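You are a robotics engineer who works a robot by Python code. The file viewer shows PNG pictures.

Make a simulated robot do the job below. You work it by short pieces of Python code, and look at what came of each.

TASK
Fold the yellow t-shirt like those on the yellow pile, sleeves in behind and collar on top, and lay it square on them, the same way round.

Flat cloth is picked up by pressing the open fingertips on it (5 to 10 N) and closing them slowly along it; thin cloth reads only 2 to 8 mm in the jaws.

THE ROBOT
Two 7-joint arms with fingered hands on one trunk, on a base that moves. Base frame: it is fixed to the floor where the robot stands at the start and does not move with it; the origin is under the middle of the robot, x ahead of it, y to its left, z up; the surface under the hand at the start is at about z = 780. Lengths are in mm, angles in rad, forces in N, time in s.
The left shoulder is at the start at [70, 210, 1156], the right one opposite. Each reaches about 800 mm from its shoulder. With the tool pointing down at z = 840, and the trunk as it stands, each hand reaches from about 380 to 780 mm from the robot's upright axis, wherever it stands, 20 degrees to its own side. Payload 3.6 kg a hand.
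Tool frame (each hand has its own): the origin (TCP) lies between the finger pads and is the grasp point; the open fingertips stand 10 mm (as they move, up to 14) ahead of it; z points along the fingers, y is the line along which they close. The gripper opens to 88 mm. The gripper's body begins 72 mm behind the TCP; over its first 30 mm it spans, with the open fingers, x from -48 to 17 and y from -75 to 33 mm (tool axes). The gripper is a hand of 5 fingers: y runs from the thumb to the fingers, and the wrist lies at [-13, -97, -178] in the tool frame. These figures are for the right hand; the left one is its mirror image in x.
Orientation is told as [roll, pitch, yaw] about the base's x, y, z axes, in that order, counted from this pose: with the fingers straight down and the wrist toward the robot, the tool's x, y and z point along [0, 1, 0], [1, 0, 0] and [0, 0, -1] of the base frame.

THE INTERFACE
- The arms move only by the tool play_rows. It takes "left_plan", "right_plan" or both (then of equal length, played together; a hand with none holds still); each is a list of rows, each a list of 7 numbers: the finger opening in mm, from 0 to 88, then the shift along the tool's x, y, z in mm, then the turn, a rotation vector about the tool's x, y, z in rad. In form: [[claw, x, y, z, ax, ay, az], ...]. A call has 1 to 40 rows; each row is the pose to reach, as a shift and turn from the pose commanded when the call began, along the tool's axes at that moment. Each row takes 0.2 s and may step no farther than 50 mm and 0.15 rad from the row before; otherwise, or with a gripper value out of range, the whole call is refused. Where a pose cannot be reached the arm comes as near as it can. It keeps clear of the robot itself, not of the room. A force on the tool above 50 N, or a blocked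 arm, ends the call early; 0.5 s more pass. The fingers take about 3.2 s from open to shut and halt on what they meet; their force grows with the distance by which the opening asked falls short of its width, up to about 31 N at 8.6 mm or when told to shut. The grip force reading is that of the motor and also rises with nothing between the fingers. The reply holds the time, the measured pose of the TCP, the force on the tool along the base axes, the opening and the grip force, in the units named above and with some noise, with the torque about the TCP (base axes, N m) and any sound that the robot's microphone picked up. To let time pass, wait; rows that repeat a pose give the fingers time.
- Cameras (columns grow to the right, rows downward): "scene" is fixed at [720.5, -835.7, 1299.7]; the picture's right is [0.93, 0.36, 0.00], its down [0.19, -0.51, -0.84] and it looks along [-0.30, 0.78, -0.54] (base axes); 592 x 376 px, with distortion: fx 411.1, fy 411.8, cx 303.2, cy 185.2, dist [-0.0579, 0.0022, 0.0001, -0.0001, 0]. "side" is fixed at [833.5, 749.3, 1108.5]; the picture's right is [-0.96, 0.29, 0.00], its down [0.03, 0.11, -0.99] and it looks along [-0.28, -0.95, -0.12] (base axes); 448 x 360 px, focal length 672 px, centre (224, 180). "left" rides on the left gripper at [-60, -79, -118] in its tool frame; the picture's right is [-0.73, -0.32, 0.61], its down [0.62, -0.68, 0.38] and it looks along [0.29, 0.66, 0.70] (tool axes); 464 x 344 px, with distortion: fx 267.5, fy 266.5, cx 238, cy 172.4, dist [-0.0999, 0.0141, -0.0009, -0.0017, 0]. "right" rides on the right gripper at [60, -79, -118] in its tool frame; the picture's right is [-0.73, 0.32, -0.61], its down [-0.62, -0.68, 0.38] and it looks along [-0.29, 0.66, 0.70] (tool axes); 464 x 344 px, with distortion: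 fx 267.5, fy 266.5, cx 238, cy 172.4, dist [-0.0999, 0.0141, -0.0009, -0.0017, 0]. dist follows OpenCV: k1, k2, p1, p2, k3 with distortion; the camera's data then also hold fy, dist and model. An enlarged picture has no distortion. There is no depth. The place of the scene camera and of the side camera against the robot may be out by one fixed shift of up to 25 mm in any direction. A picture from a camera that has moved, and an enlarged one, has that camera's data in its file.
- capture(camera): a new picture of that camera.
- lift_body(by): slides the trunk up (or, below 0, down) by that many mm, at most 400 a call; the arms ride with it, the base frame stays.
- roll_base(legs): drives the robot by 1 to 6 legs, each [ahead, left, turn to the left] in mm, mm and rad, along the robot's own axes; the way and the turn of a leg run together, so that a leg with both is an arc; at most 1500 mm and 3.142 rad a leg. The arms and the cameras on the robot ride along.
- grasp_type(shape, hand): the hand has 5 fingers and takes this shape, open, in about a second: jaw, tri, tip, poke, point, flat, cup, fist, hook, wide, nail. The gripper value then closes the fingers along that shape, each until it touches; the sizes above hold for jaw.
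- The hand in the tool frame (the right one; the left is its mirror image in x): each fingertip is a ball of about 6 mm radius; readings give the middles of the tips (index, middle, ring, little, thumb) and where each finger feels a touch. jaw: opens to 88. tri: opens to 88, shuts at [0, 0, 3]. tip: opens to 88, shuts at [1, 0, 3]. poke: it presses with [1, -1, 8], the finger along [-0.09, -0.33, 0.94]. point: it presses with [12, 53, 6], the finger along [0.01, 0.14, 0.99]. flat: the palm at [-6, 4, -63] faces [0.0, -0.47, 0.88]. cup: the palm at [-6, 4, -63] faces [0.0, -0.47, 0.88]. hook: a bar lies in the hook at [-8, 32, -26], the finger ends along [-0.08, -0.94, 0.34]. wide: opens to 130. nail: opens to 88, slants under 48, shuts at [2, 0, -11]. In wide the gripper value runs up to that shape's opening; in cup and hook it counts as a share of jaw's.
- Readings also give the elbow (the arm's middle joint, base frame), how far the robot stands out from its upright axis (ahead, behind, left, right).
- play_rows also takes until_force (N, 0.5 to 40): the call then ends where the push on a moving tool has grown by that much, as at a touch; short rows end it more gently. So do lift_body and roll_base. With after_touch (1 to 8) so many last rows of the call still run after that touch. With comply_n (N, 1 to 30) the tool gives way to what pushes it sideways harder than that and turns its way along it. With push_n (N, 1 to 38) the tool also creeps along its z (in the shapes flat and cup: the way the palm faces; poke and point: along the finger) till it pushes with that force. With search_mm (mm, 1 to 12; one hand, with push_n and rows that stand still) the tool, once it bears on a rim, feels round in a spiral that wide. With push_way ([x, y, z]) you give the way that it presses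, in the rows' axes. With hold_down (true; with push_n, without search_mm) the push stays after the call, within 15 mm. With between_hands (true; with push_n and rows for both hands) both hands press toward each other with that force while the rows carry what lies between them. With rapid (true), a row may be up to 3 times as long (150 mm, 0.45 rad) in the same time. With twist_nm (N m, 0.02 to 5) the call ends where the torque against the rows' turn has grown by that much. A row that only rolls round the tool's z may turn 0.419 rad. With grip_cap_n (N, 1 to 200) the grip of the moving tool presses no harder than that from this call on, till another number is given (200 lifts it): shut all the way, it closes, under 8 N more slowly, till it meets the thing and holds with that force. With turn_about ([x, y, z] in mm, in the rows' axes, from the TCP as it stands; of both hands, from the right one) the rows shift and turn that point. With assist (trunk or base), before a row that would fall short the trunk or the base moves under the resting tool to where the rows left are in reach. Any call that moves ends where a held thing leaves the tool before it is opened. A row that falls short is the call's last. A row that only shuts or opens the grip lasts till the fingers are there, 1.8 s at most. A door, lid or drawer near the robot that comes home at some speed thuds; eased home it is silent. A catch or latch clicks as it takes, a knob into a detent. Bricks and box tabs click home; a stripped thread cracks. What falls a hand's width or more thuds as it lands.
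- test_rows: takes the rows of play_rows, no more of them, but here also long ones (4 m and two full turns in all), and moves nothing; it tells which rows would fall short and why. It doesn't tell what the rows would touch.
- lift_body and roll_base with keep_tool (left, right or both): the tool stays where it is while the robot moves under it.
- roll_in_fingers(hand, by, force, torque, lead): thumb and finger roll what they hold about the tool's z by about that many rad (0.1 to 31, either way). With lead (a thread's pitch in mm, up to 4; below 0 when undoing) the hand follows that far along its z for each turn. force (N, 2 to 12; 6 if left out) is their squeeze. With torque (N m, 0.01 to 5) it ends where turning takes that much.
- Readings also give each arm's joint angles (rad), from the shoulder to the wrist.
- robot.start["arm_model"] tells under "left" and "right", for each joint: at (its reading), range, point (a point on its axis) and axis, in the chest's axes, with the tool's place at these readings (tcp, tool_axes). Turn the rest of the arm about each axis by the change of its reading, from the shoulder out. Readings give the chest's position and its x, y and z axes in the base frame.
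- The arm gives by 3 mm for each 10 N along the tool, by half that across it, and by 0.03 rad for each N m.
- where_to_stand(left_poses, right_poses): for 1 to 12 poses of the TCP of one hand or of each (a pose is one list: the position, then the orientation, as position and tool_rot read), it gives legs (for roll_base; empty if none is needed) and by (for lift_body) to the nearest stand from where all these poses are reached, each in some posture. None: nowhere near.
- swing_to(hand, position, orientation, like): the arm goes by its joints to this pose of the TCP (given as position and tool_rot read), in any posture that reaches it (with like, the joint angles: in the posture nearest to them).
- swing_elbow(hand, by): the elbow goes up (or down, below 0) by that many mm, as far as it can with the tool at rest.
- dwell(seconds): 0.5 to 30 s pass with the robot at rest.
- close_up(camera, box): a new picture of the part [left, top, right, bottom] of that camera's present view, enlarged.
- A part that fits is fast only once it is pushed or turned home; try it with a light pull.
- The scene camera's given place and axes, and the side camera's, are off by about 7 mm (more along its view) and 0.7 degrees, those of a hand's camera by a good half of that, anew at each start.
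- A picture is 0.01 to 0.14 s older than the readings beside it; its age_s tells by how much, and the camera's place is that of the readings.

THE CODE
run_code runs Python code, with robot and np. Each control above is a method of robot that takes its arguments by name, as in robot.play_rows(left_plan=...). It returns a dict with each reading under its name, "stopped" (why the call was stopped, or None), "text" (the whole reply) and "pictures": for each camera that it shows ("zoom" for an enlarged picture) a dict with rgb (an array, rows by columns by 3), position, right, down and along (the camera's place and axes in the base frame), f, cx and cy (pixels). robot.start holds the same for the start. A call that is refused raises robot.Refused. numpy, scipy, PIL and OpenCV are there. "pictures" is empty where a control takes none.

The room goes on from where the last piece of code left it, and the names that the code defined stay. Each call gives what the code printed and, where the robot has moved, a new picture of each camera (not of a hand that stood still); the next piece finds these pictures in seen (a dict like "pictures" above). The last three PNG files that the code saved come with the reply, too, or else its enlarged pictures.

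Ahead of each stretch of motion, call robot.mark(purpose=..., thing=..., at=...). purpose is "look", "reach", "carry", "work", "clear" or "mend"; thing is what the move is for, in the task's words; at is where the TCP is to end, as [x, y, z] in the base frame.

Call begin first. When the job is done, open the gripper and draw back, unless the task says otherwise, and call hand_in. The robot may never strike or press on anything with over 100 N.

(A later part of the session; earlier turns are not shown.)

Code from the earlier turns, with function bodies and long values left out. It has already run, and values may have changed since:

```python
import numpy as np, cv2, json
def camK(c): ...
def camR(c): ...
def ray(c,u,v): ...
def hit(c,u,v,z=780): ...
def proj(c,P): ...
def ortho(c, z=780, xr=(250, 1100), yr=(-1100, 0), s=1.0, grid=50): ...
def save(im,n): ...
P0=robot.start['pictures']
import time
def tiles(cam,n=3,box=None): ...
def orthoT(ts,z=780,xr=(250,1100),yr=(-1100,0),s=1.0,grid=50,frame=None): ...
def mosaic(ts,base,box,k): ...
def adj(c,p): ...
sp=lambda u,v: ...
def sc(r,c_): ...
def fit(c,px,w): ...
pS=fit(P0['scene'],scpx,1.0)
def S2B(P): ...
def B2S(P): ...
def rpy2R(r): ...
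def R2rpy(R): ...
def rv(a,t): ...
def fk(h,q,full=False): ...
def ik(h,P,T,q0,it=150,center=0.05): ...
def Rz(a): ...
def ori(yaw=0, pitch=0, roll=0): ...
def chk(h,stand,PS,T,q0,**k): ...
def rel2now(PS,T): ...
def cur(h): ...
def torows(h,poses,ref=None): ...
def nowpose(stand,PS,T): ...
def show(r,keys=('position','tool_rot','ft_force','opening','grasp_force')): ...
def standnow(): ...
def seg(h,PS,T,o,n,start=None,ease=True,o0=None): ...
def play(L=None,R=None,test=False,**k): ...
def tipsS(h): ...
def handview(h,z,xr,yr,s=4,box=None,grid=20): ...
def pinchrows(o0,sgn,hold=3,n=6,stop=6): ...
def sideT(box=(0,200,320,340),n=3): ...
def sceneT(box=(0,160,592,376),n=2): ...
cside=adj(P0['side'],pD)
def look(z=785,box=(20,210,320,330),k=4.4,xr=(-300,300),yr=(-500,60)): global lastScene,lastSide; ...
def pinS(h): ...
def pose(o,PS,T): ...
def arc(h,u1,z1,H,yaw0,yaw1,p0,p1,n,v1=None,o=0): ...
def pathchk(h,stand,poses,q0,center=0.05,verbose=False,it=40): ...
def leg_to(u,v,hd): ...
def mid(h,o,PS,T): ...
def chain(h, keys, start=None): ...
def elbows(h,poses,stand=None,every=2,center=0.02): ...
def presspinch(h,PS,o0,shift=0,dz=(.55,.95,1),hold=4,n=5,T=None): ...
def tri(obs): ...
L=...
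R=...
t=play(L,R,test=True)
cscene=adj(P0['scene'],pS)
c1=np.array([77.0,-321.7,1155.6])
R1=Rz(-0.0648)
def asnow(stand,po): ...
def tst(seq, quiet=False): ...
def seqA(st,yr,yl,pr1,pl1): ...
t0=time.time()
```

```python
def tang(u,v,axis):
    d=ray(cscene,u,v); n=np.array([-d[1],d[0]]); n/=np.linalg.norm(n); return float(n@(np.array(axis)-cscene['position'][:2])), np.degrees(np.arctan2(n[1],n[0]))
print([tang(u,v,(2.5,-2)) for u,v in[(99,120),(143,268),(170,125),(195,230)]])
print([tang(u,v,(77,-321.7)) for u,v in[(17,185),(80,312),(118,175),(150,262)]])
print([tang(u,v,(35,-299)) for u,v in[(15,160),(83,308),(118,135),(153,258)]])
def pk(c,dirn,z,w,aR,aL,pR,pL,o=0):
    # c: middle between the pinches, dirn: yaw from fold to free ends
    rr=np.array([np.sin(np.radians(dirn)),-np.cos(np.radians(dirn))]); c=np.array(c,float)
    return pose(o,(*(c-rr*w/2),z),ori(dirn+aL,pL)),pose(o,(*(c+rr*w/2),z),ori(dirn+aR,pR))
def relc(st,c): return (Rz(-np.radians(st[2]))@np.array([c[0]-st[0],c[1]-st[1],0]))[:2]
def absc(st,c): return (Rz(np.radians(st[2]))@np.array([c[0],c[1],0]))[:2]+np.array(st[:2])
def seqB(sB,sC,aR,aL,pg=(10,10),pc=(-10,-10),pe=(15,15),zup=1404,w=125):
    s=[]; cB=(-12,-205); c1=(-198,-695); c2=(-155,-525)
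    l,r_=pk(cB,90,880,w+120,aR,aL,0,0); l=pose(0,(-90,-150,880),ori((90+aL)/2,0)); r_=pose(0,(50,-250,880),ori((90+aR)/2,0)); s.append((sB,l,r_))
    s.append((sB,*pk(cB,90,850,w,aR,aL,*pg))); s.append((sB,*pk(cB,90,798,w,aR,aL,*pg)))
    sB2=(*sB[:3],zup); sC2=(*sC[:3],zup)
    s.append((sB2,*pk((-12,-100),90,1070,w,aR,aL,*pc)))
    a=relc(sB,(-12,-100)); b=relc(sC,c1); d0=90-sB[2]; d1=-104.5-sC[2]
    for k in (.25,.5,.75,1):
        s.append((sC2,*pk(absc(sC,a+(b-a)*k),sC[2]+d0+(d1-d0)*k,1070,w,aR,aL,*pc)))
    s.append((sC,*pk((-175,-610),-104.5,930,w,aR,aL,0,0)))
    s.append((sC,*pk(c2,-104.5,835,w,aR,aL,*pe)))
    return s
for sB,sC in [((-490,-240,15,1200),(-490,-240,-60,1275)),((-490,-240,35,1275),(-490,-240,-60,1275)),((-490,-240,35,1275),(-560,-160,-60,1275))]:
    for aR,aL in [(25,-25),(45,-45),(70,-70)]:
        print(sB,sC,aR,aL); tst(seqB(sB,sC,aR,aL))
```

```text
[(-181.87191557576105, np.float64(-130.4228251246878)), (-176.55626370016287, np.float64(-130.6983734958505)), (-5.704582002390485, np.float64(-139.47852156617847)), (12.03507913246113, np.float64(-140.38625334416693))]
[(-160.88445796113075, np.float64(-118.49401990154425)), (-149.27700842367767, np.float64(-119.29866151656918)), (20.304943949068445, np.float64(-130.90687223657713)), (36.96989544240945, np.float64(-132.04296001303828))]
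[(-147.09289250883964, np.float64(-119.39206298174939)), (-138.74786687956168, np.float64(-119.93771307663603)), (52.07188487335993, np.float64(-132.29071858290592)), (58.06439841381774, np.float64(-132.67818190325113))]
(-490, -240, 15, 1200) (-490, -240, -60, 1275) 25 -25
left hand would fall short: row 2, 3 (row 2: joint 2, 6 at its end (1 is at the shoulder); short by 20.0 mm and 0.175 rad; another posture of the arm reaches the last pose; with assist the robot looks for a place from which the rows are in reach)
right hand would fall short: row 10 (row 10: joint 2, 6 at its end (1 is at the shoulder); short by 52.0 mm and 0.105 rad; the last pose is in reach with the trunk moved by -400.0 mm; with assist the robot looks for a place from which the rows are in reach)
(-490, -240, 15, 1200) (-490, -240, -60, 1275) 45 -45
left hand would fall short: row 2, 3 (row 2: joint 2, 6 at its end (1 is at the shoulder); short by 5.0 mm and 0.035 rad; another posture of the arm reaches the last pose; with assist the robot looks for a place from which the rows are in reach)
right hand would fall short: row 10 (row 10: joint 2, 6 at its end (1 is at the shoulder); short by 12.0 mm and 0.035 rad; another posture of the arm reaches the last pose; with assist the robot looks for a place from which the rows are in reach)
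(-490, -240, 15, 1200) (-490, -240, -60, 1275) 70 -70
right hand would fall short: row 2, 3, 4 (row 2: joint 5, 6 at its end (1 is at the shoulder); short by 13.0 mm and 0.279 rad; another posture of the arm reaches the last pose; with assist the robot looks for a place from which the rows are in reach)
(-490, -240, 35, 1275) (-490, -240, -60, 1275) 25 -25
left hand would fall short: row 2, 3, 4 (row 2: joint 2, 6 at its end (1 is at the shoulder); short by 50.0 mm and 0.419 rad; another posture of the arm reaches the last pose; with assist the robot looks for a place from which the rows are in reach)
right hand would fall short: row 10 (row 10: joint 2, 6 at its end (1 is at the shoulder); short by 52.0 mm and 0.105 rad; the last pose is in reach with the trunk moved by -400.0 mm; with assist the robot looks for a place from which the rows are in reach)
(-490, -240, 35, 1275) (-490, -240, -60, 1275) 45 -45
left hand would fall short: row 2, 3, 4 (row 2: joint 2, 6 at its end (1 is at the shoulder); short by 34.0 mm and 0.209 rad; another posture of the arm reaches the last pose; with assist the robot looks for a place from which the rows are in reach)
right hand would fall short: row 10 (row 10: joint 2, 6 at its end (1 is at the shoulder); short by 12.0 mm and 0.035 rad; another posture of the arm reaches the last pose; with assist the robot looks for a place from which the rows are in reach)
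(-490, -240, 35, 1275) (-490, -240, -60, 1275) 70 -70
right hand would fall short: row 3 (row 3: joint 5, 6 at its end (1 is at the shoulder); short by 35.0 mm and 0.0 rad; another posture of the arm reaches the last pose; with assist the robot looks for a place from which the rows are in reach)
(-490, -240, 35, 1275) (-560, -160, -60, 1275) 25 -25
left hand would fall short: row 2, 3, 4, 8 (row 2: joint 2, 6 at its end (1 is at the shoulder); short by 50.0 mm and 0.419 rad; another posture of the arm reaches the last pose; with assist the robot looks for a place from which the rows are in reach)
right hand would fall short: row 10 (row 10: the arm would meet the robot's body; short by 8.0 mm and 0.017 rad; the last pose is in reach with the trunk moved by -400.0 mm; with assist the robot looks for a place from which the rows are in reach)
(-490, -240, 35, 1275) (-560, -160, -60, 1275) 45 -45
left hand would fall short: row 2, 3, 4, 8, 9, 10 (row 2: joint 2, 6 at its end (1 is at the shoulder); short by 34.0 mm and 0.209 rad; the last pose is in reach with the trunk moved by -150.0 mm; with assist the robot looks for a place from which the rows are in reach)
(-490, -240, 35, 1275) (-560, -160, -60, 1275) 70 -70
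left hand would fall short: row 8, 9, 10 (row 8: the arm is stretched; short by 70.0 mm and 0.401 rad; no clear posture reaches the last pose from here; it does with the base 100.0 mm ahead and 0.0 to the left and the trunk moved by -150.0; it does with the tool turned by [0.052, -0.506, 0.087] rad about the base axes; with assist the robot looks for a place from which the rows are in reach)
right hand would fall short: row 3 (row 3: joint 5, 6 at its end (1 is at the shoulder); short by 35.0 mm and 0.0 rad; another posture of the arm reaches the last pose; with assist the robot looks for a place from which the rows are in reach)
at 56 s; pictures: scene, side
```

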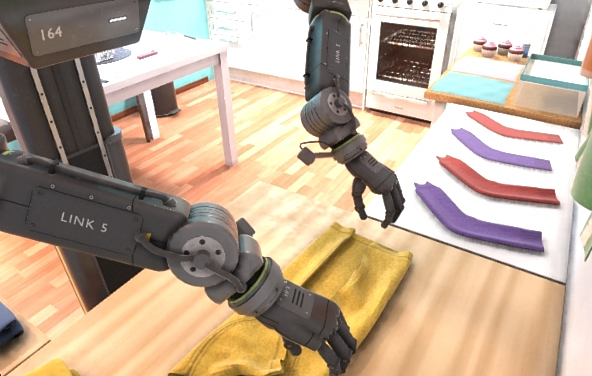

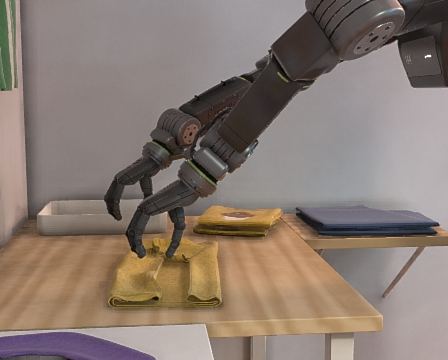

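```python
import re
def brief(t):
    out=[]
    for m in re.finditer(r'(left|right) hand would fall short: row ([\d, ]+) \(row \d+: (.*?); short by ([\d.]+) mm and ([\d.]+) rad',t):
        out.append(f"{m[1]}[{m[2]}] {m[3][:24]} {m[4]}mm {m[5]}")
    return ' | '.join(out) or t[:60]
for st in [(-470,-245,15,1275),(-470,-245,20,1275),(-480,-240,15,1230),(-470,-250,12,1230)]:
    print(st,'A',brief(tst(seqA(st,80,-75,-25,25),True)))
    for aR,aL in [(45,-55),(35,-60)]:
        for sC in [(-510,-215,-58,st[3]),(st[0],st[1],-50,st[3])]:
            print('   ',aR,aL,sC,brief(tst(seqB(st,sC,aR,aL,zup=st[3]),True)))
```

```text
(-470, -245, 15, 1275) A right[7] the arm is stretched 18.0mm 0.017
    45 -55 (-510, -215, -58, 1275) right[3] joint 5, 6 at its end (1 18.0mm 0.0
    45 -55 (-470, -245, -50, 1275) right[3, 10] joint 5, 6 at its end (1 18.0mm 0.0
    35 -60 (-510, -215, -58, 1275) right[10] joint 2, 6 at its end (1 12.0mm 0.035
    35 -60 (-470, -245, -50, 1275) right[10] joint 3, 6 at its end (1 34.0mm 0.07
(-470, -245, 20, 1275) A every row is in reach
    45 -55 (-510, -215, -58, 1275) left[2, 3] joint 2, 6 at its end (1 6.0mm 0.035
    45 -55 (-470, -245, -50, 1275) left[2, 3] joint 2, 6 at its end (1 6.0mm 0.035 | right[10] joint 3, 6 at its end (1 40.0mm 0.087
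    35 -60 (-510, -215, -58, 1275) right[10] joint 2, 6 at its end (1 12.0mm 0.035
    35 -60 (-470, -245, -50, 1275) right[10] joint 3, 6 at its end (1 34.0mm 0.07
(-480, -240, 15, 1230) A every row is in reach
    45 -55 (-510, -215, -58, 1230) every row is in reach
    45 -55 (-480, -240, -50, 1230) right[10] joint 2, 3, 6 at its end 10.0mm 0.017
    35 -60 (-510, -215, -58, 1230) right[10] joint 2, 6 at its end (1 12.0mm 0.035
    35 -60 (-480, -240, -50, 1230) right[10] joint 2, 6 at its end (1 20.0mm 0.052
(-470, -250, 12, 1230) A right[7] joint 2 at its end (1 is 17.0mm 0.017
    45 -55 (-510, -215, -58, 1230) every row is in reach
    45 -55 (-470, -250, -50, 1230) right[10] joint 2, 3, 6 at its end 20.0mm 0.035
    35 -60 (-510, -215, -58, 1230) right[10] joint 2, 6 at its end (1 12.0mm 0.035
    35 -60 (-470, -250, -50, 1230) right[10] joint 2, 6 at its end (1 28.0mm 0.052
at 56 s; pictures: scene, side
```

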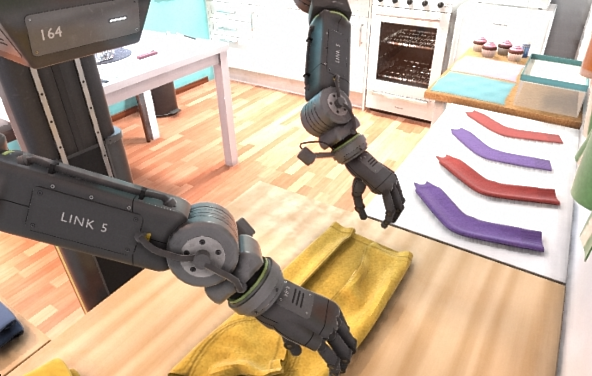

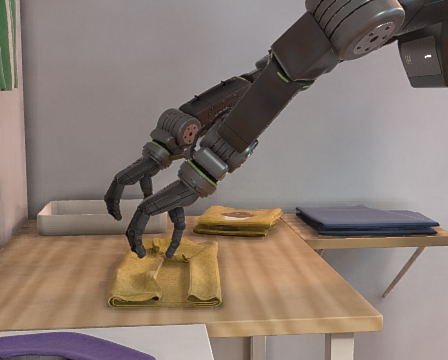

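```python
SA=(-480,-243,15,1230)
lp=asnow(SA,pose(50,(-90,-385,885),ori(-72,0))); rp=asnow(SA,pose(50,(52,-432,885),ori(82,0)))
print(B2S(lp[1]),B2S(rp[1]))
L=chain('left',[(pose(40,(-60,-150,915),ori(-30,0)),5),(lp,11)]); R=chain('right',[(pose(42,(40,-390,915),ori(38,0)),5),(rp,11)])
elbows('right',R,every=4); elbows('left',L,every=4)
t=play(L,R,test=True)
if 'short' not in t['text']:
    robot.mark(purpose='reach',thing='collar end of the yellow t-shirt',at=list(S2B((52,-432,885))))
    r=play(L,R); print(B2S(r['right_elbow']),B2S(r['left_elbow']))
```

```text
[-252.77 -433.63  931.8 ] [-133.34 -531.76  931.8 ]
   right 0 [  61. -326.  880.] [ 1.19  0.47 -1.66  1.08  1.17 -0.48  0.3 ] 0.0 [-263. -522. 1166.]
   right 4 [  35. -394.  917.] [ 1.22  0.67 -1.58  1.2   1.54 -0.63 -0.23] 0.0 [-287. -576. 1187.]
   right 8 [ -10. -449.  926.] [ 1.15  0.87 -1.46  1.33  1.71 -0.72 -0.59] 0.0 [-330. -623. 1188.]
   right 12 [ -73. -500.  931.] [ 1.04  1.08 -1.37  1.48  1.86 -0.81 -0.9 ] 0.0 [-384. -663. 1196.]
   right 15 [-133. -532.  932.] [ 0.95  1.25 -1.32  1.61  1.98 -0.85 -1.12] 0.0 [-431. -686. 1211.]
   left 0 [-10. -49. 876.] [ 1.38  0.65 -2.06  1.62  0.44 -0.79  1.61] 0.0 [-250.  176. 1212.]
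   left 4 [ -65. -147.  917.] [ 1.46  0.57 -2.02  1.78  0.66 -0.74  1.23] 0.0 [-234.  154. 1233.]
   left 8 [-128. -249.  926.] [ 1.43  0.38 -1.97  1.81  0.74 -0.71  1.  ] 0.0 [-215.  100. 1224.]
   left 12 [-197. -353.  931.] [ 1.42  0.11 -1.95  1.7   0.93 -0.65  0.7 ] 0.0 [-206.   15. 1218.]
   left 15 [-253. -434.  932.] [ 1.38 -0.15 -1.93  1.51  1.18 -0.61  0.34] 0.0 [-219.  -62. 1210.]
every row is in reach
left fingertips at the last pose, as now bent (base frame): [[290.0, -633.0, 930.0], [305.0, -637.0, 930.0], [317.0, -640.0, 932.0], [330.0, -644.0, 943.0], [305.0, -594.0, 931.0]]
right fingertips at the last pose, as now bent (base frame): [[404.0, -717.0, 930.0], [415.0, -725.0, 930.0], [426.0, -734.0, 932.0], [437.0, -741.0, 943.0], [377.0, -758.0, 931.0]]
stopped: None clock 60.6
left S [-253.1 -433.7  932.6] rot [  -0.5   -0.1 -102.9] F [0.5, -0.2, -0.2] open 48.0 g 0.1 q [ 1.38 -0.13 -1.92  1.53  1.18 -0.62  0.33]
right S [-133.2 -532.3  933.8] rot [-0.2  0.1 51.3] F [0.0, -0.1, 0.5] open 49.4 g 0.0 q [ 1.06  1.26 -1.45  1.63  2.   -0.82 -1.11]
base [27.6, -298.6, -0.274] chest [34.0, -301.7, 1275.5]
[-430.02 -689.97 1220.  ] [-220.09  -58.59 1208.  ]
at 61 s; pictures: scene, right, left, side
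```

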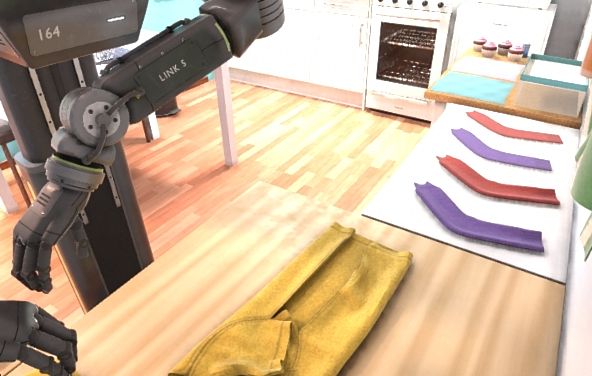

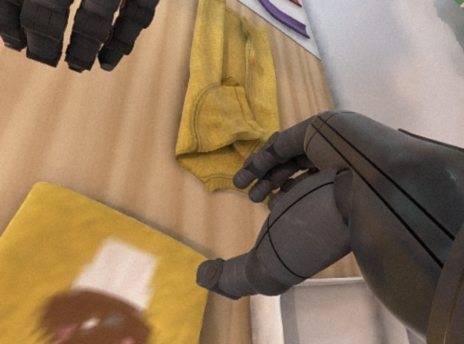

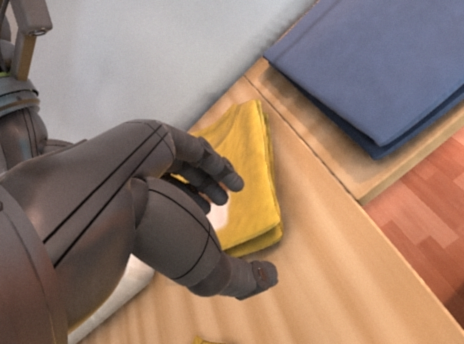

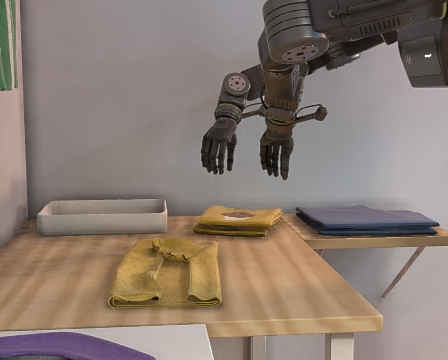

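```python
TR4=tiles('right',2,(0,0,300,344)); TL4=tiles('left',2,(140,40,360,300)); C4={k:seen[k] for k in seen}
save(np.hstack([orthoT(TR4,816,xr=(-330,0),yr=(-800,-450),s=2,frame=S2B,grid=25),orthoT(TL4,816,xr=(-330,0),yr=(-800,-450),s=2,frame=S2B,grid=25)]),'c.png')
save(mosaic(TL4,{**C4['left'],'f':267.5},(150,50,350,290),4),'d.png')
lastSide=sideT((90,200,300,320)); 
save(np.hstack([orthoT(TR4,792,xr=(-170,130),yr=(-480,-200),s=2.5,frame=S2B,grid=25),orthoT(sceneT((140,200,440,376)),792,xr=(-170,130),yr=(-480,-200),s=2.5,frame=S2B,grid=25)]),'e.png')
print('pile near fold corner',B2S(tri([(C4['right'],39,182),(C4['left'],281,223),(cside,*sp(815,128))])), B2S(tri([(C4['right'],39,182),(C4['left'],281,223)])))
print('pile near collar corner',B2S(tri([(C4['left'],257,99),(cside,*sp(843,87))])))
print('wall',[B2S(hit(C4['left'],u,v,780)).round() for u,v in[(245,74),(200,122)]], 'shelf corner',B2S(hit(C4['left'],358,199,780)))
```

```text
pile near fold corner [-233.3  -487.47  814.91] [-234.25 -487.1   809.36]
pile near collar corner [-280.78 -666.52  815.25]
wall [array([-293., -787.,  780.]), array([-172., -773.,  780.])] shelf corner [-309.25 -473.37  780.  ]
at 61 s; pictures: c.png, d.png, e.png
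```

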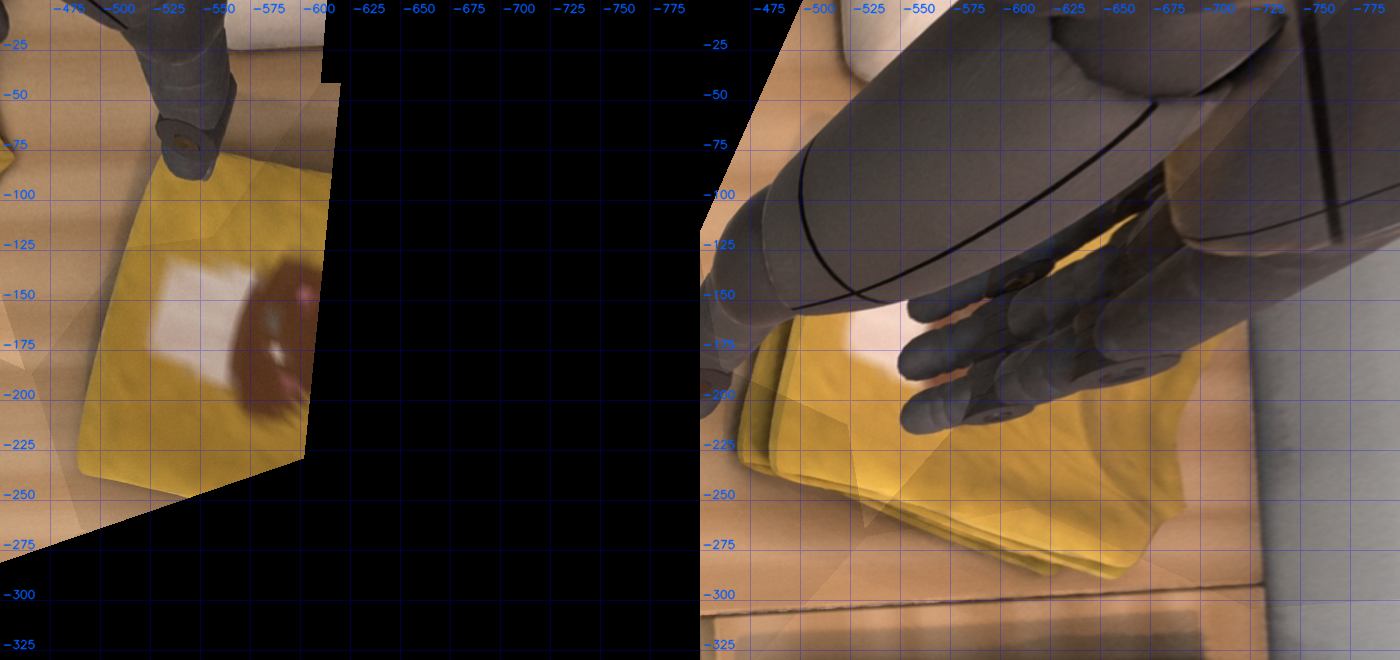

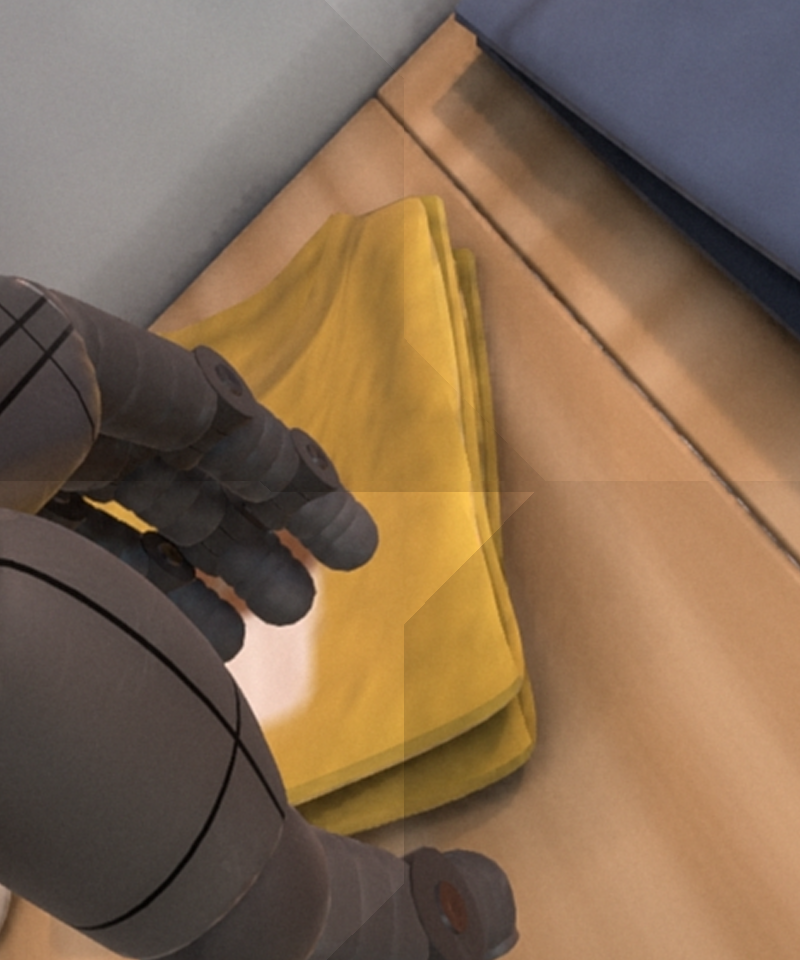

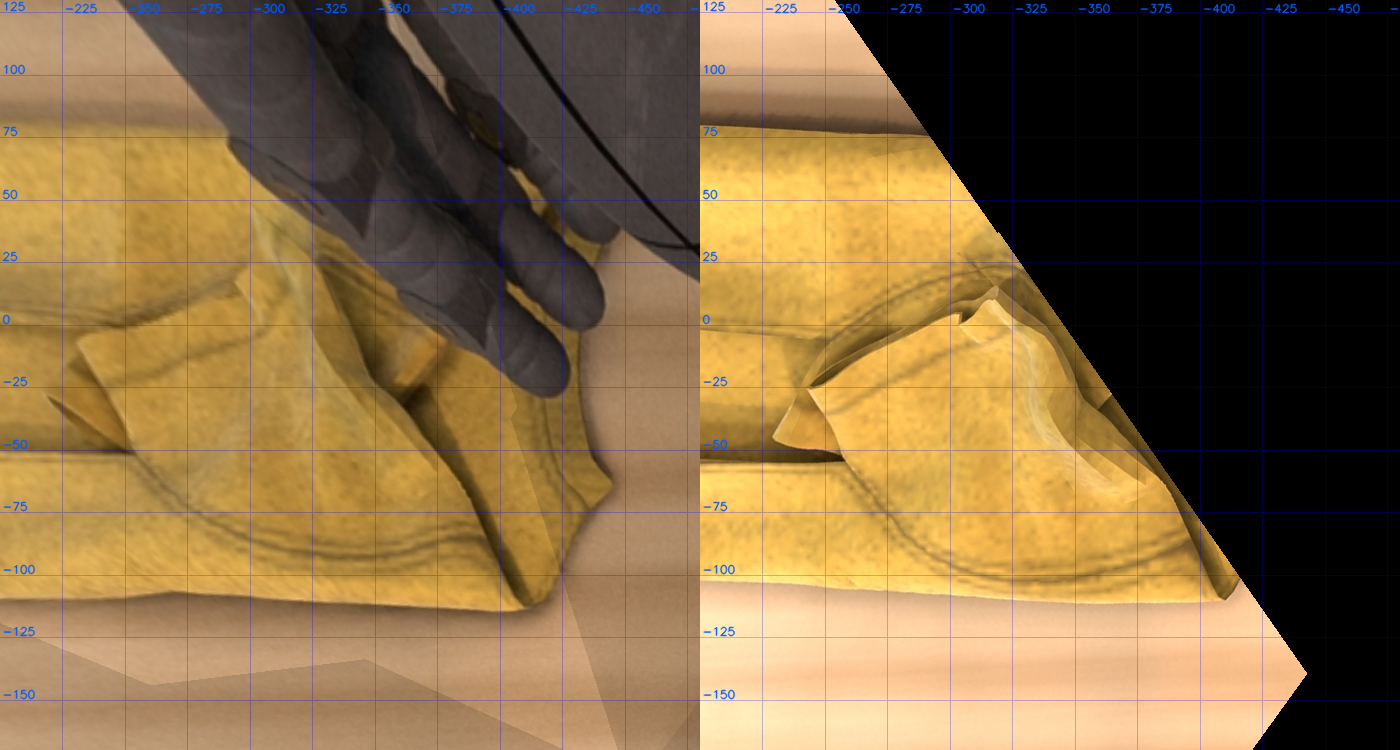

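```python
lg=leg_to(*SA[:3]); print(lg)
robot.mark(purpose='reach',thing='collar end of the yellow t-shirt',at=list(S2B((52,-432,885))))
r=show(robot.roll_base(legs=[lg])); 
if r['stopped'] is None:
    r=show(robot.lift_body(by=-45))
print(standnow(),B2S(r['right_elbow']))
TR5=tiles('right',2,(0,0,320,344)); TL5=tiles('left',2,(160,0,464,344))
def marktips(im,h,xr,yr,s):
    for t in tipsS(h): cv2.circle(im,(int((yr[1]-t[1])*s),int((xr[1]-t[0])*s)),int(6*s),(255,0,0),1)
    return im
xr,yr=(-170,130),(-500,-250)
save(np.hstack([orthoT(TR5,788,xr=xr,yr=yr,s=2.5,frame=S2B,grid=25),orthoT(TL5,788,xr=xr,yr=yr,s=2.5,frame=S2B,grid=25)]),'e.png')
```

```text
[98.86985998107323, -62.531327312740814, 0.2986198570210803]
stopped: None clock 62.4
left S [ -88.8 -372.8  931.8] rot [ -0.6   0.  -85.4] F [-0.3, 0.1, -0.2] open 48.0 g 0.1 q [ 1.38 -0.13 -1.92  1.53  1.18 -0.62  0.33]
right S [  55.3 -431.4  932.5] rot [ 0.2  0.2 68.7] F [0.2, -0.2, 0.2] open 49.4 g 0.1 q [ 1.06  1.26 -1.45  1.63  2.   -0.83 -1.11]
base [122.9, -375.8, 0.031] chest [127.0, -375.7, 1275.5]
stopped: None clock 63.7
left S [ -90.5 -372.6  888.1] rot [ -0.5  -0.1 -85.4] F [-0.2, -0.2, 1.1] open 48.0 g 0.1 q [ 1.38 -0.13 -1.92  1.54  1.18 -0.62  0.34]
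right S [  53.9 -432.   888.7] rot [ 0.   0.2 68.7] F [0.0, 0.0, 0.4] open 49.4 g 0.0 q [ 1.06  1.26 -1.45  1.63  2.   -0.83 -1.11]
base [122.9, -375.9, 0.029] chest [125.0, -375.3, 1230.0]
(np.float64(-479.07495958266304), np.float64(-242.19777682891703), np.float64(15.300322216190812), np.float64(1230.0)) [-181.53 -670.78 1175.  ]
at 64 s; pictures: scene, right, left, side, e.png
```

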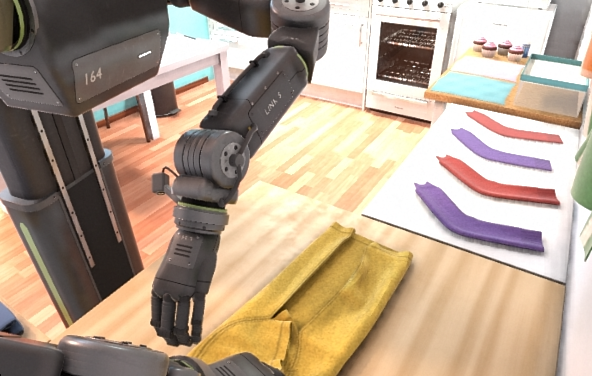

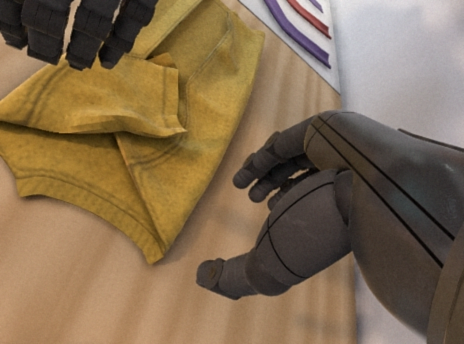

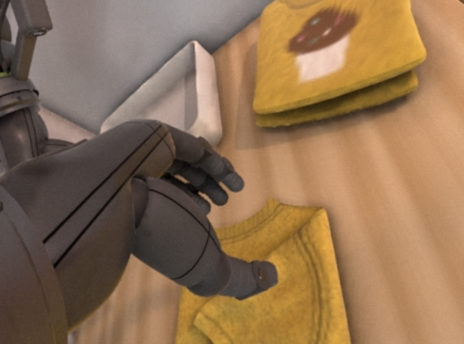

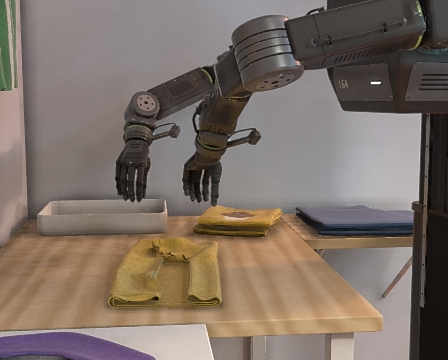

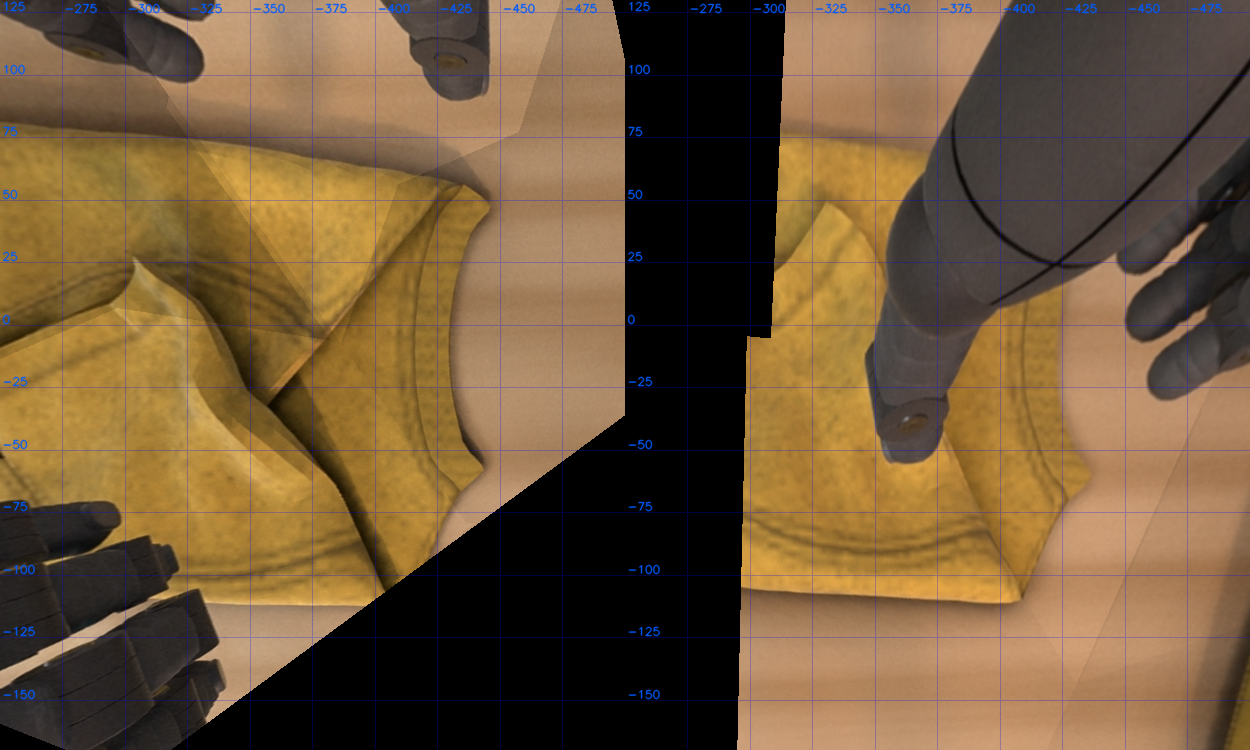

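```python
PIN=np.array([0,5,2.])
def tcp(o,PS,T): return (o,S2B(PS),T)
def foldkeys(yl,yr):
    Lk=[(pose(0,(-92,-383,815),ori(yl,2)),2),(pose(0,(-92,-335,868),ori(yl,6)),3),(pose(0,(-91,-265,918),ori(yl,10)),3),(pose(0,(-90,-205,932),ori(yl,14)),3),(pose(0,(-88,-150,905),ori(yl,19)),3),(pose(0,(-86,-108,858),ori(yl,24)),3),(pose(0,(-85,-86,822),ori(yl,28)),3)]
    Rk=[(pose(0,(40,-401,818),ori(yr,-2)),2),(pose(0,(40,-350,877),ori(yr,-7)),3),(pose(0,(41,-273,935),ori(yr,-12)),3),(pose(0,(42,-205,952),ori(yr,-17)),3),(pose(0,(43,-141,922),ori(yr,-22)),3),(pose(0,(44,-91,866),ori(yr,-26)),3),(pose(0,(45,-65,824),ori(yr,-30)),3)]
    return Lk,Rk
for yl,yr in [(-90,88),(-98,85),(-85,82)]:
    Lk,Rk=foldkeys(yl,yr)
    L=chain('left',[(tcp(40,(-92,-391,812),ori(yl,-4)),4),(tcp(40,(-92,-391,792),ori(yl,-4)),1)]+Lk); R=chain('right',[(tcp(40,(40,-410,812),ori(yr,3)),4),(tcp(40,(40,-410,792),ori(yr,3)),1)]+Rk)
    print(yl,yr,brief(robot.test_rows(left_plan=torows('left',L),right_plan=torows('right',R))['text']))
save(orthoT(TL5,816,xr=(-330,0),yr=(-800,-450),s=2.5,frame=S2B,grid=25),'c.png')
```

```text
-90 88 every row is in reach
left fingertips at the last pose, as n
-98 85 every row is in reach
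left fingertips at the last pose, as n
-85 82 every row is in reach
left fingertips at the last pose, as n
at 64 s; pictures: scene, side, c.png
```

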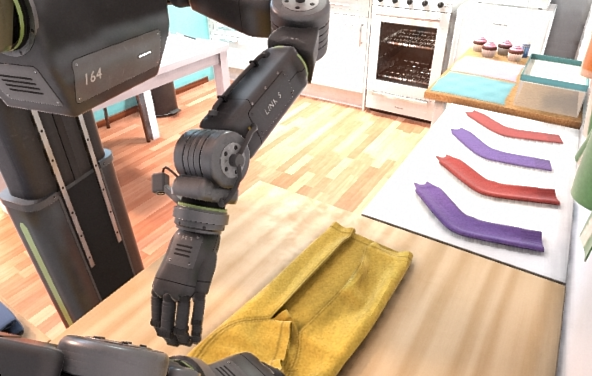

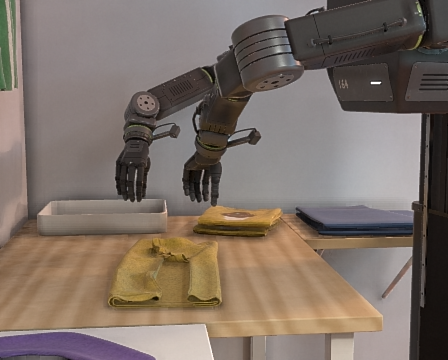

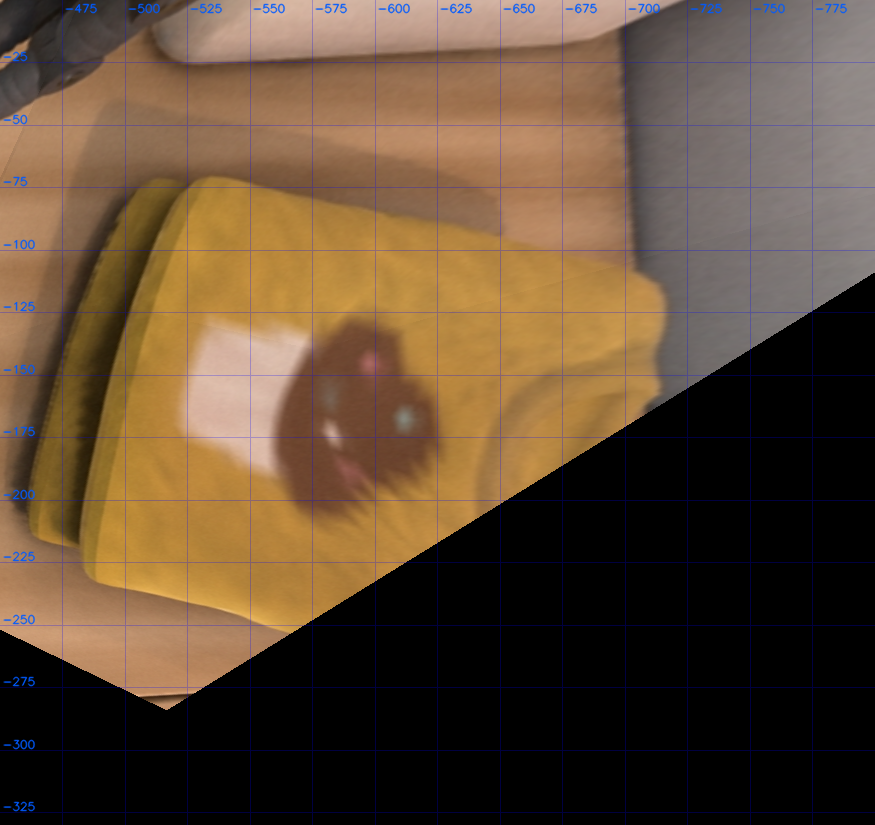

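```python
yl,yr=-95,88
L=chain('left',[(tcp(40,(-91,-391,818),ori(yl,-4)),5)]); R=chain('right',[(tcp(40,(40,-410,812),ori(yr,3)),5)])
robot.mark(purpose='reach',thing='shoulder corners of the yellow t-shirt',at=list(S2B((40,-410,792))))
r=play(L,R)
save(handview('left',788,(-160,0),(-480,-320),s=4),'a.png')
save(handview('right',788,(-40,120),(-480,-320),s=4),'b.png')
print(tipsS('left'),tipsS('right'))
```

```text
stopped: None clock 65.4
left S [ -91.2 -391.6  817.9] rot [  -0.2    3.9 -108.5] F [-0.2, -0.6, 0.0] open 39.8 g 0.0 q [ 1.02 -0.26 -1.69  1.1   1.42 -0.87 -0.63]
right S [  39.7 -409.4  811.4] rot [ 0.1 -3.  74.4] F [-0.1, -0.5, 0.0] open 39.6 g 0.1 q [ 0.9   1.13 -1.45  1.48  2.12 -0.74 -1.4 ]
base [122.9, -375.9, 0.029] chest [124.9, -375.4, 1230.0]
[[ -97.75 -416.79  812.36]
 [ -84.52 -418.31  813.68]
 [ -71.14 -420.33  814.77]
 [ -57.64 -423.73  825.69]
 [ -88.5  -364.93  817.72]] [[  36.31 -383.02  809.47]
 [  48.98 -384.04  809.31]
 [  63.21 -383.59  812.74]
 [  76.35 -383.15  822.77]
 [  38.8  -436.97  806.86]]
at 65 s; pictures: scene, right, left, side, a.png, b.png
```

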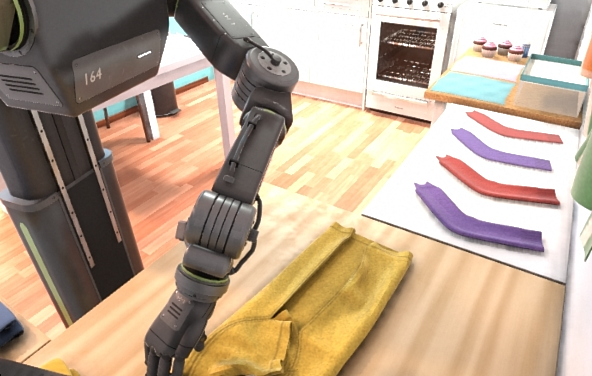

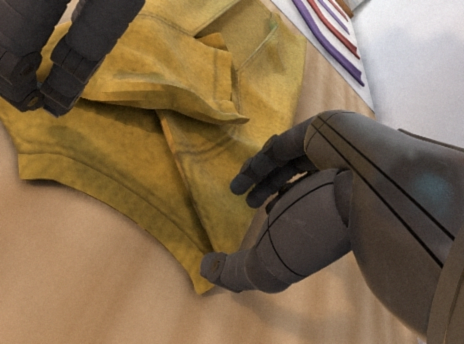

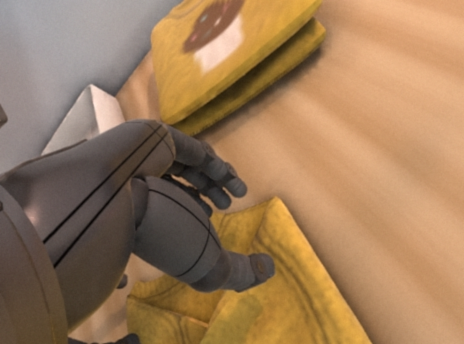

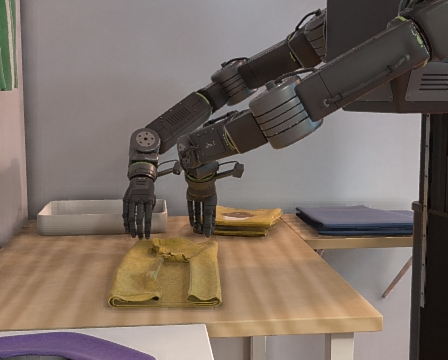

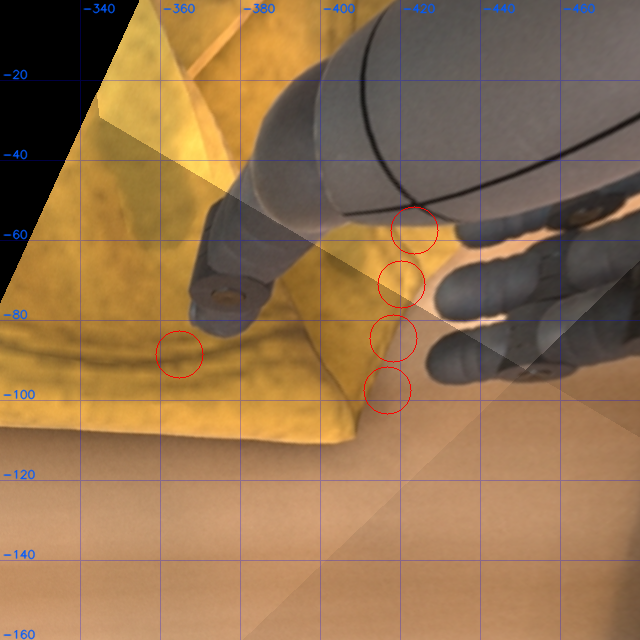

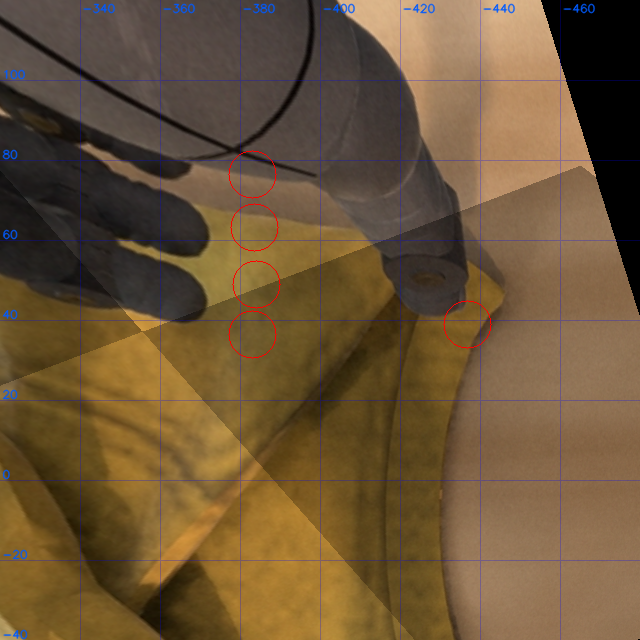

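```python
robot.mark(purpose='work',thing='shoulder corners of the yellow t-shirt',at=list(S2B((43,-406,791))))
r=show(robot.play_rows(left_plan=presspinch('left',(-90,-385,797),40,-7,dz=(.4,.8,1),hold=5,n=7,T=ori(yl,-1)),right_plan=presspinch('right',(43,-406,796),40,0,dz=(.4,.8,1),hold=5,n=7),push_n=7))
print(r['left_fingertips'],r['right_fingertips'],pinS('left'),pinS('right'))
z=robot.close_up(camera='side',box=[100,200,240,312])
z=robot.close_up(camera='left',box=[150,140,330,300])
z=robot.close_up(camera='right',box=[100,130,320,300])
```

```text
stopped: None clock 69.7
left S [ -89.1 -378.5  791.5] rot [   0.1    1.  -108.8] F [1.6, -0.9, 11.3] open 6.2 g 31.1 q [ 0.95 -0.22 -1.67  1.05  1.45 -0.82 -0.78]
right S [  42.6 -404.9  791.3] rot [ 0.1 -3.2 74.4] F [-0.6, -0.3, 9.2] open 6.0 g 30.5 q [ 0.86  1.07 -1.43  1.39  2.15 -0.74 -1.45]
base [122.9, -375.9, 0.029] chest [122.9, -374.2, 1230.1]
[[-3.4, 13.4, 3.0], [8.5, 8.5, 3.8], [23.0, 4.6, 1.4], [35.9, 6.3, -9.2], [-2.5, 2.3, -2.0]] [[3.8, 10.7, 2.9], [-8.3, 8.5, 2.8], [-23.5, 4.2, 1.2], [-36.2, 6.0, -9.7], [1.9, 0.7, -1.0]] [ -89.53 -383.46  789.42] [  42.72 -399.79  789.58]
at 70 s; pictures: scene, right, left, side, 357_zoom.png, 358_zoom.png, 359_zoom.png
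```

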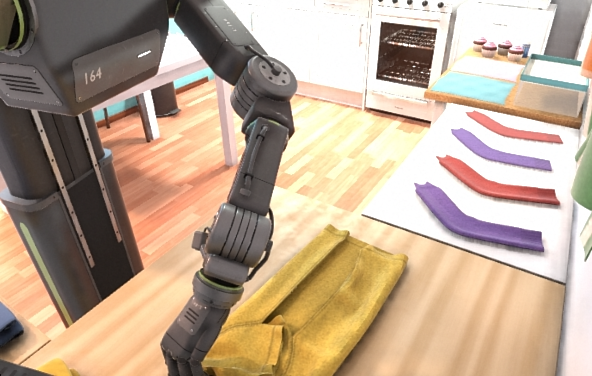

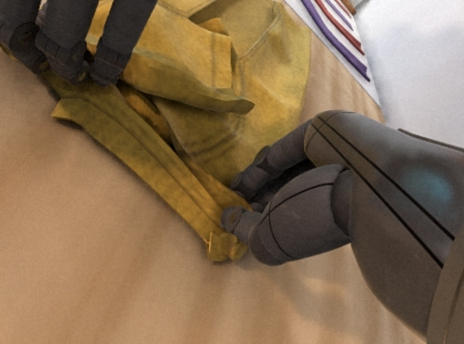

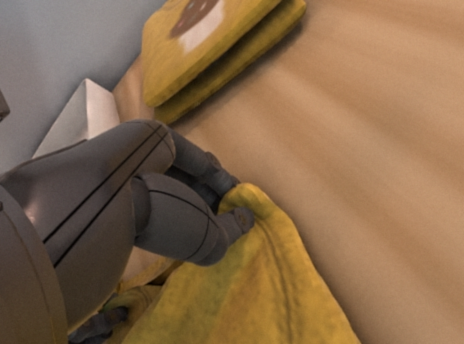

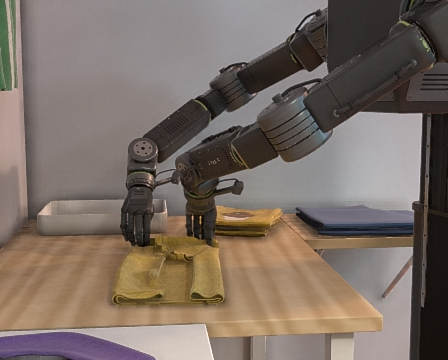

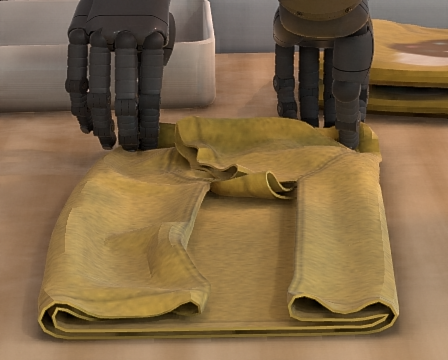

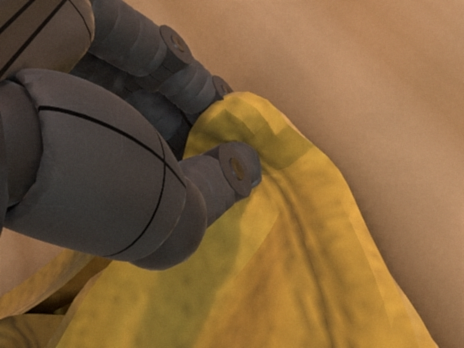

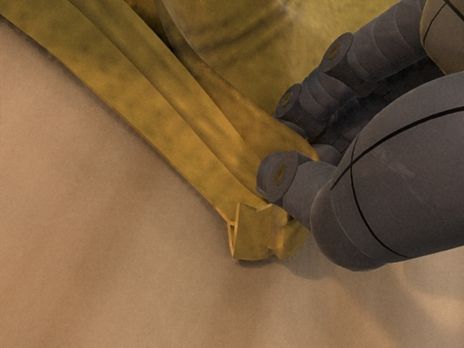

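```python
def topview(z=790,xr=(-180,140),yr=(-440,60),s=2.2,name='b.png'):
    global lastScene
    lastScene=sceneT((150,190,450,376)); im=orthoT(lastScene,z,xr=xr,yr=yr,s=s,frame=S2B,grid=25); save(im,name); return im
im=topview(785)
```

```text
at 70 s; pictures: b.png
```

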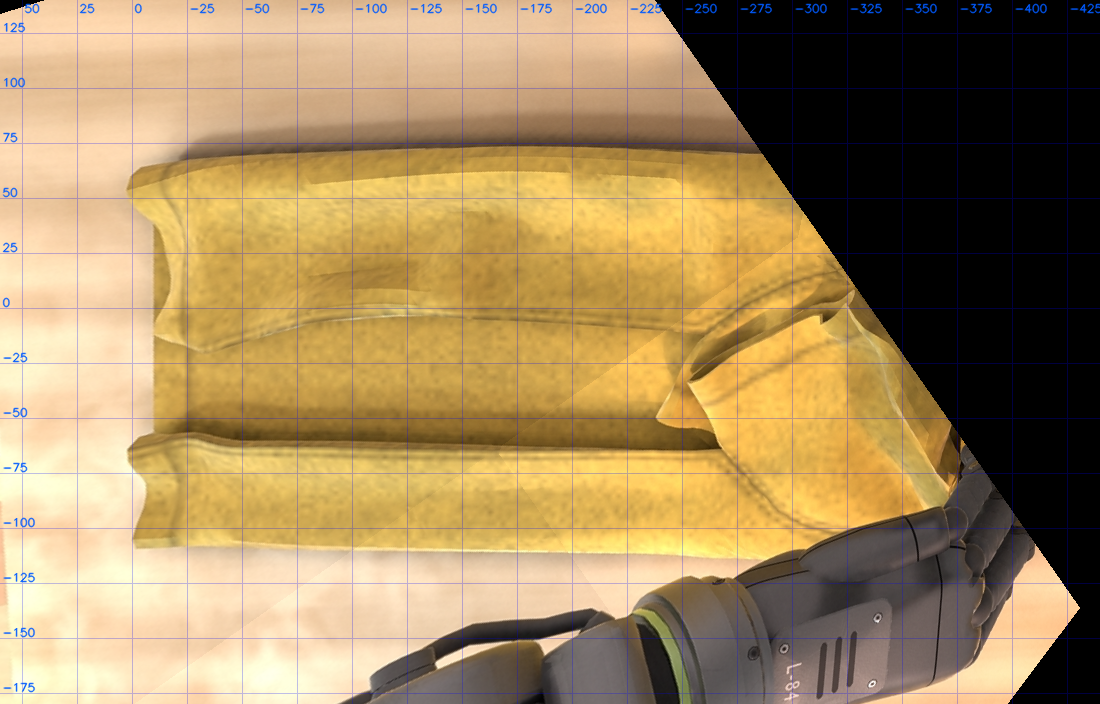

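```python
Lk=[(pose(0,(-89.5,-381,815),ori(yl,1)),2),(pose(0,(-89,-338,868),ori(yl,5)),3),(pose(0,(-88,-273,918),ori(yl,10)),3),(pose(0,(-86,-216,932),ori(yl+2,14)),3),(pose(0,(-85,-162,905),ori(yl+4,19)),3),(pose(0,(-83,-121,858),ori(yl+6,24)),3),(pose(0,(-82,-100,824),ori(yl+8,28)),3)]
Rk=[(pose(0,(42.7,-397,817),ori(yr,0)),2),(pose(0,(43,-351,877),ori(yr,-6)),3),(pose(0,(44,-280,935),ori(yr,-12)),3),(pose(0,(46,-216,951),ori(yr,-17)),3),(pose(0,(47,-153,921),ori(yr,-22)),3),(pose(0,(48,-104,865),ori(yr,-26)),3),(pose(0,(49,-80,826),ori(yr,-30)),3)]
LA=chain('left',Lk); RA=chain('right',Rk)
t=play(LA,RA,test=True)
if 'short' not in t['text']:
    robot.mark(purpose='work',thing='collar half of the yellow t-shirt',at=list(RA[-1][1]))
    r=play(LA[:14],RA[:14])
    z=robot.close_up(camera='side',box=[70,160,270,320]); z=robot.close_up(camera='scene',box=[170,170,450,376])
```

```text
every row is in reach
left fingertips at the last pose, as now bent (base frame): [[538.0, -337.0, 823.0], [553.0, -335.0, 822.0], [567.0, -334.0, 822.0], [581.0, -332.0, 832.0], [543.0, -325.0, 823.0]]
right fingertips at the last pose, as now bent (base frame): [[673.0, -337.0, 818.0], [686.0, -342.0, 819.0], [699.0, -350.0, 824.0], [714.0, -347.0, 832.0], [675.0, -344.0, 826.0]]
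stopped: None clock 74.5
left S [ -85.4 -154.7  901.9] rot [   0.1  -19.2 -104.6] F [0.2, -0.4, 0.5] open 0.2 g 31.2 q [ 0.89  0.58 -1.27  1.69  1.85 -0.94 -1.13]
right S [  48.  -156.9  920. ] rot [-0.3 22.  74.2] F [-0.2, 0.1, 0.9] open 1.0 g 30.9 q [ 1.38  0.43 -1.63  1.41  1.49 -1.15 -0.29]
base [122.9, -375.9, 0.029] chest [125.9, -372.7, 1230.7]
at 75 s; pictures: scene, right, left, side, 367_zoom.png, 368_zoom.png
```

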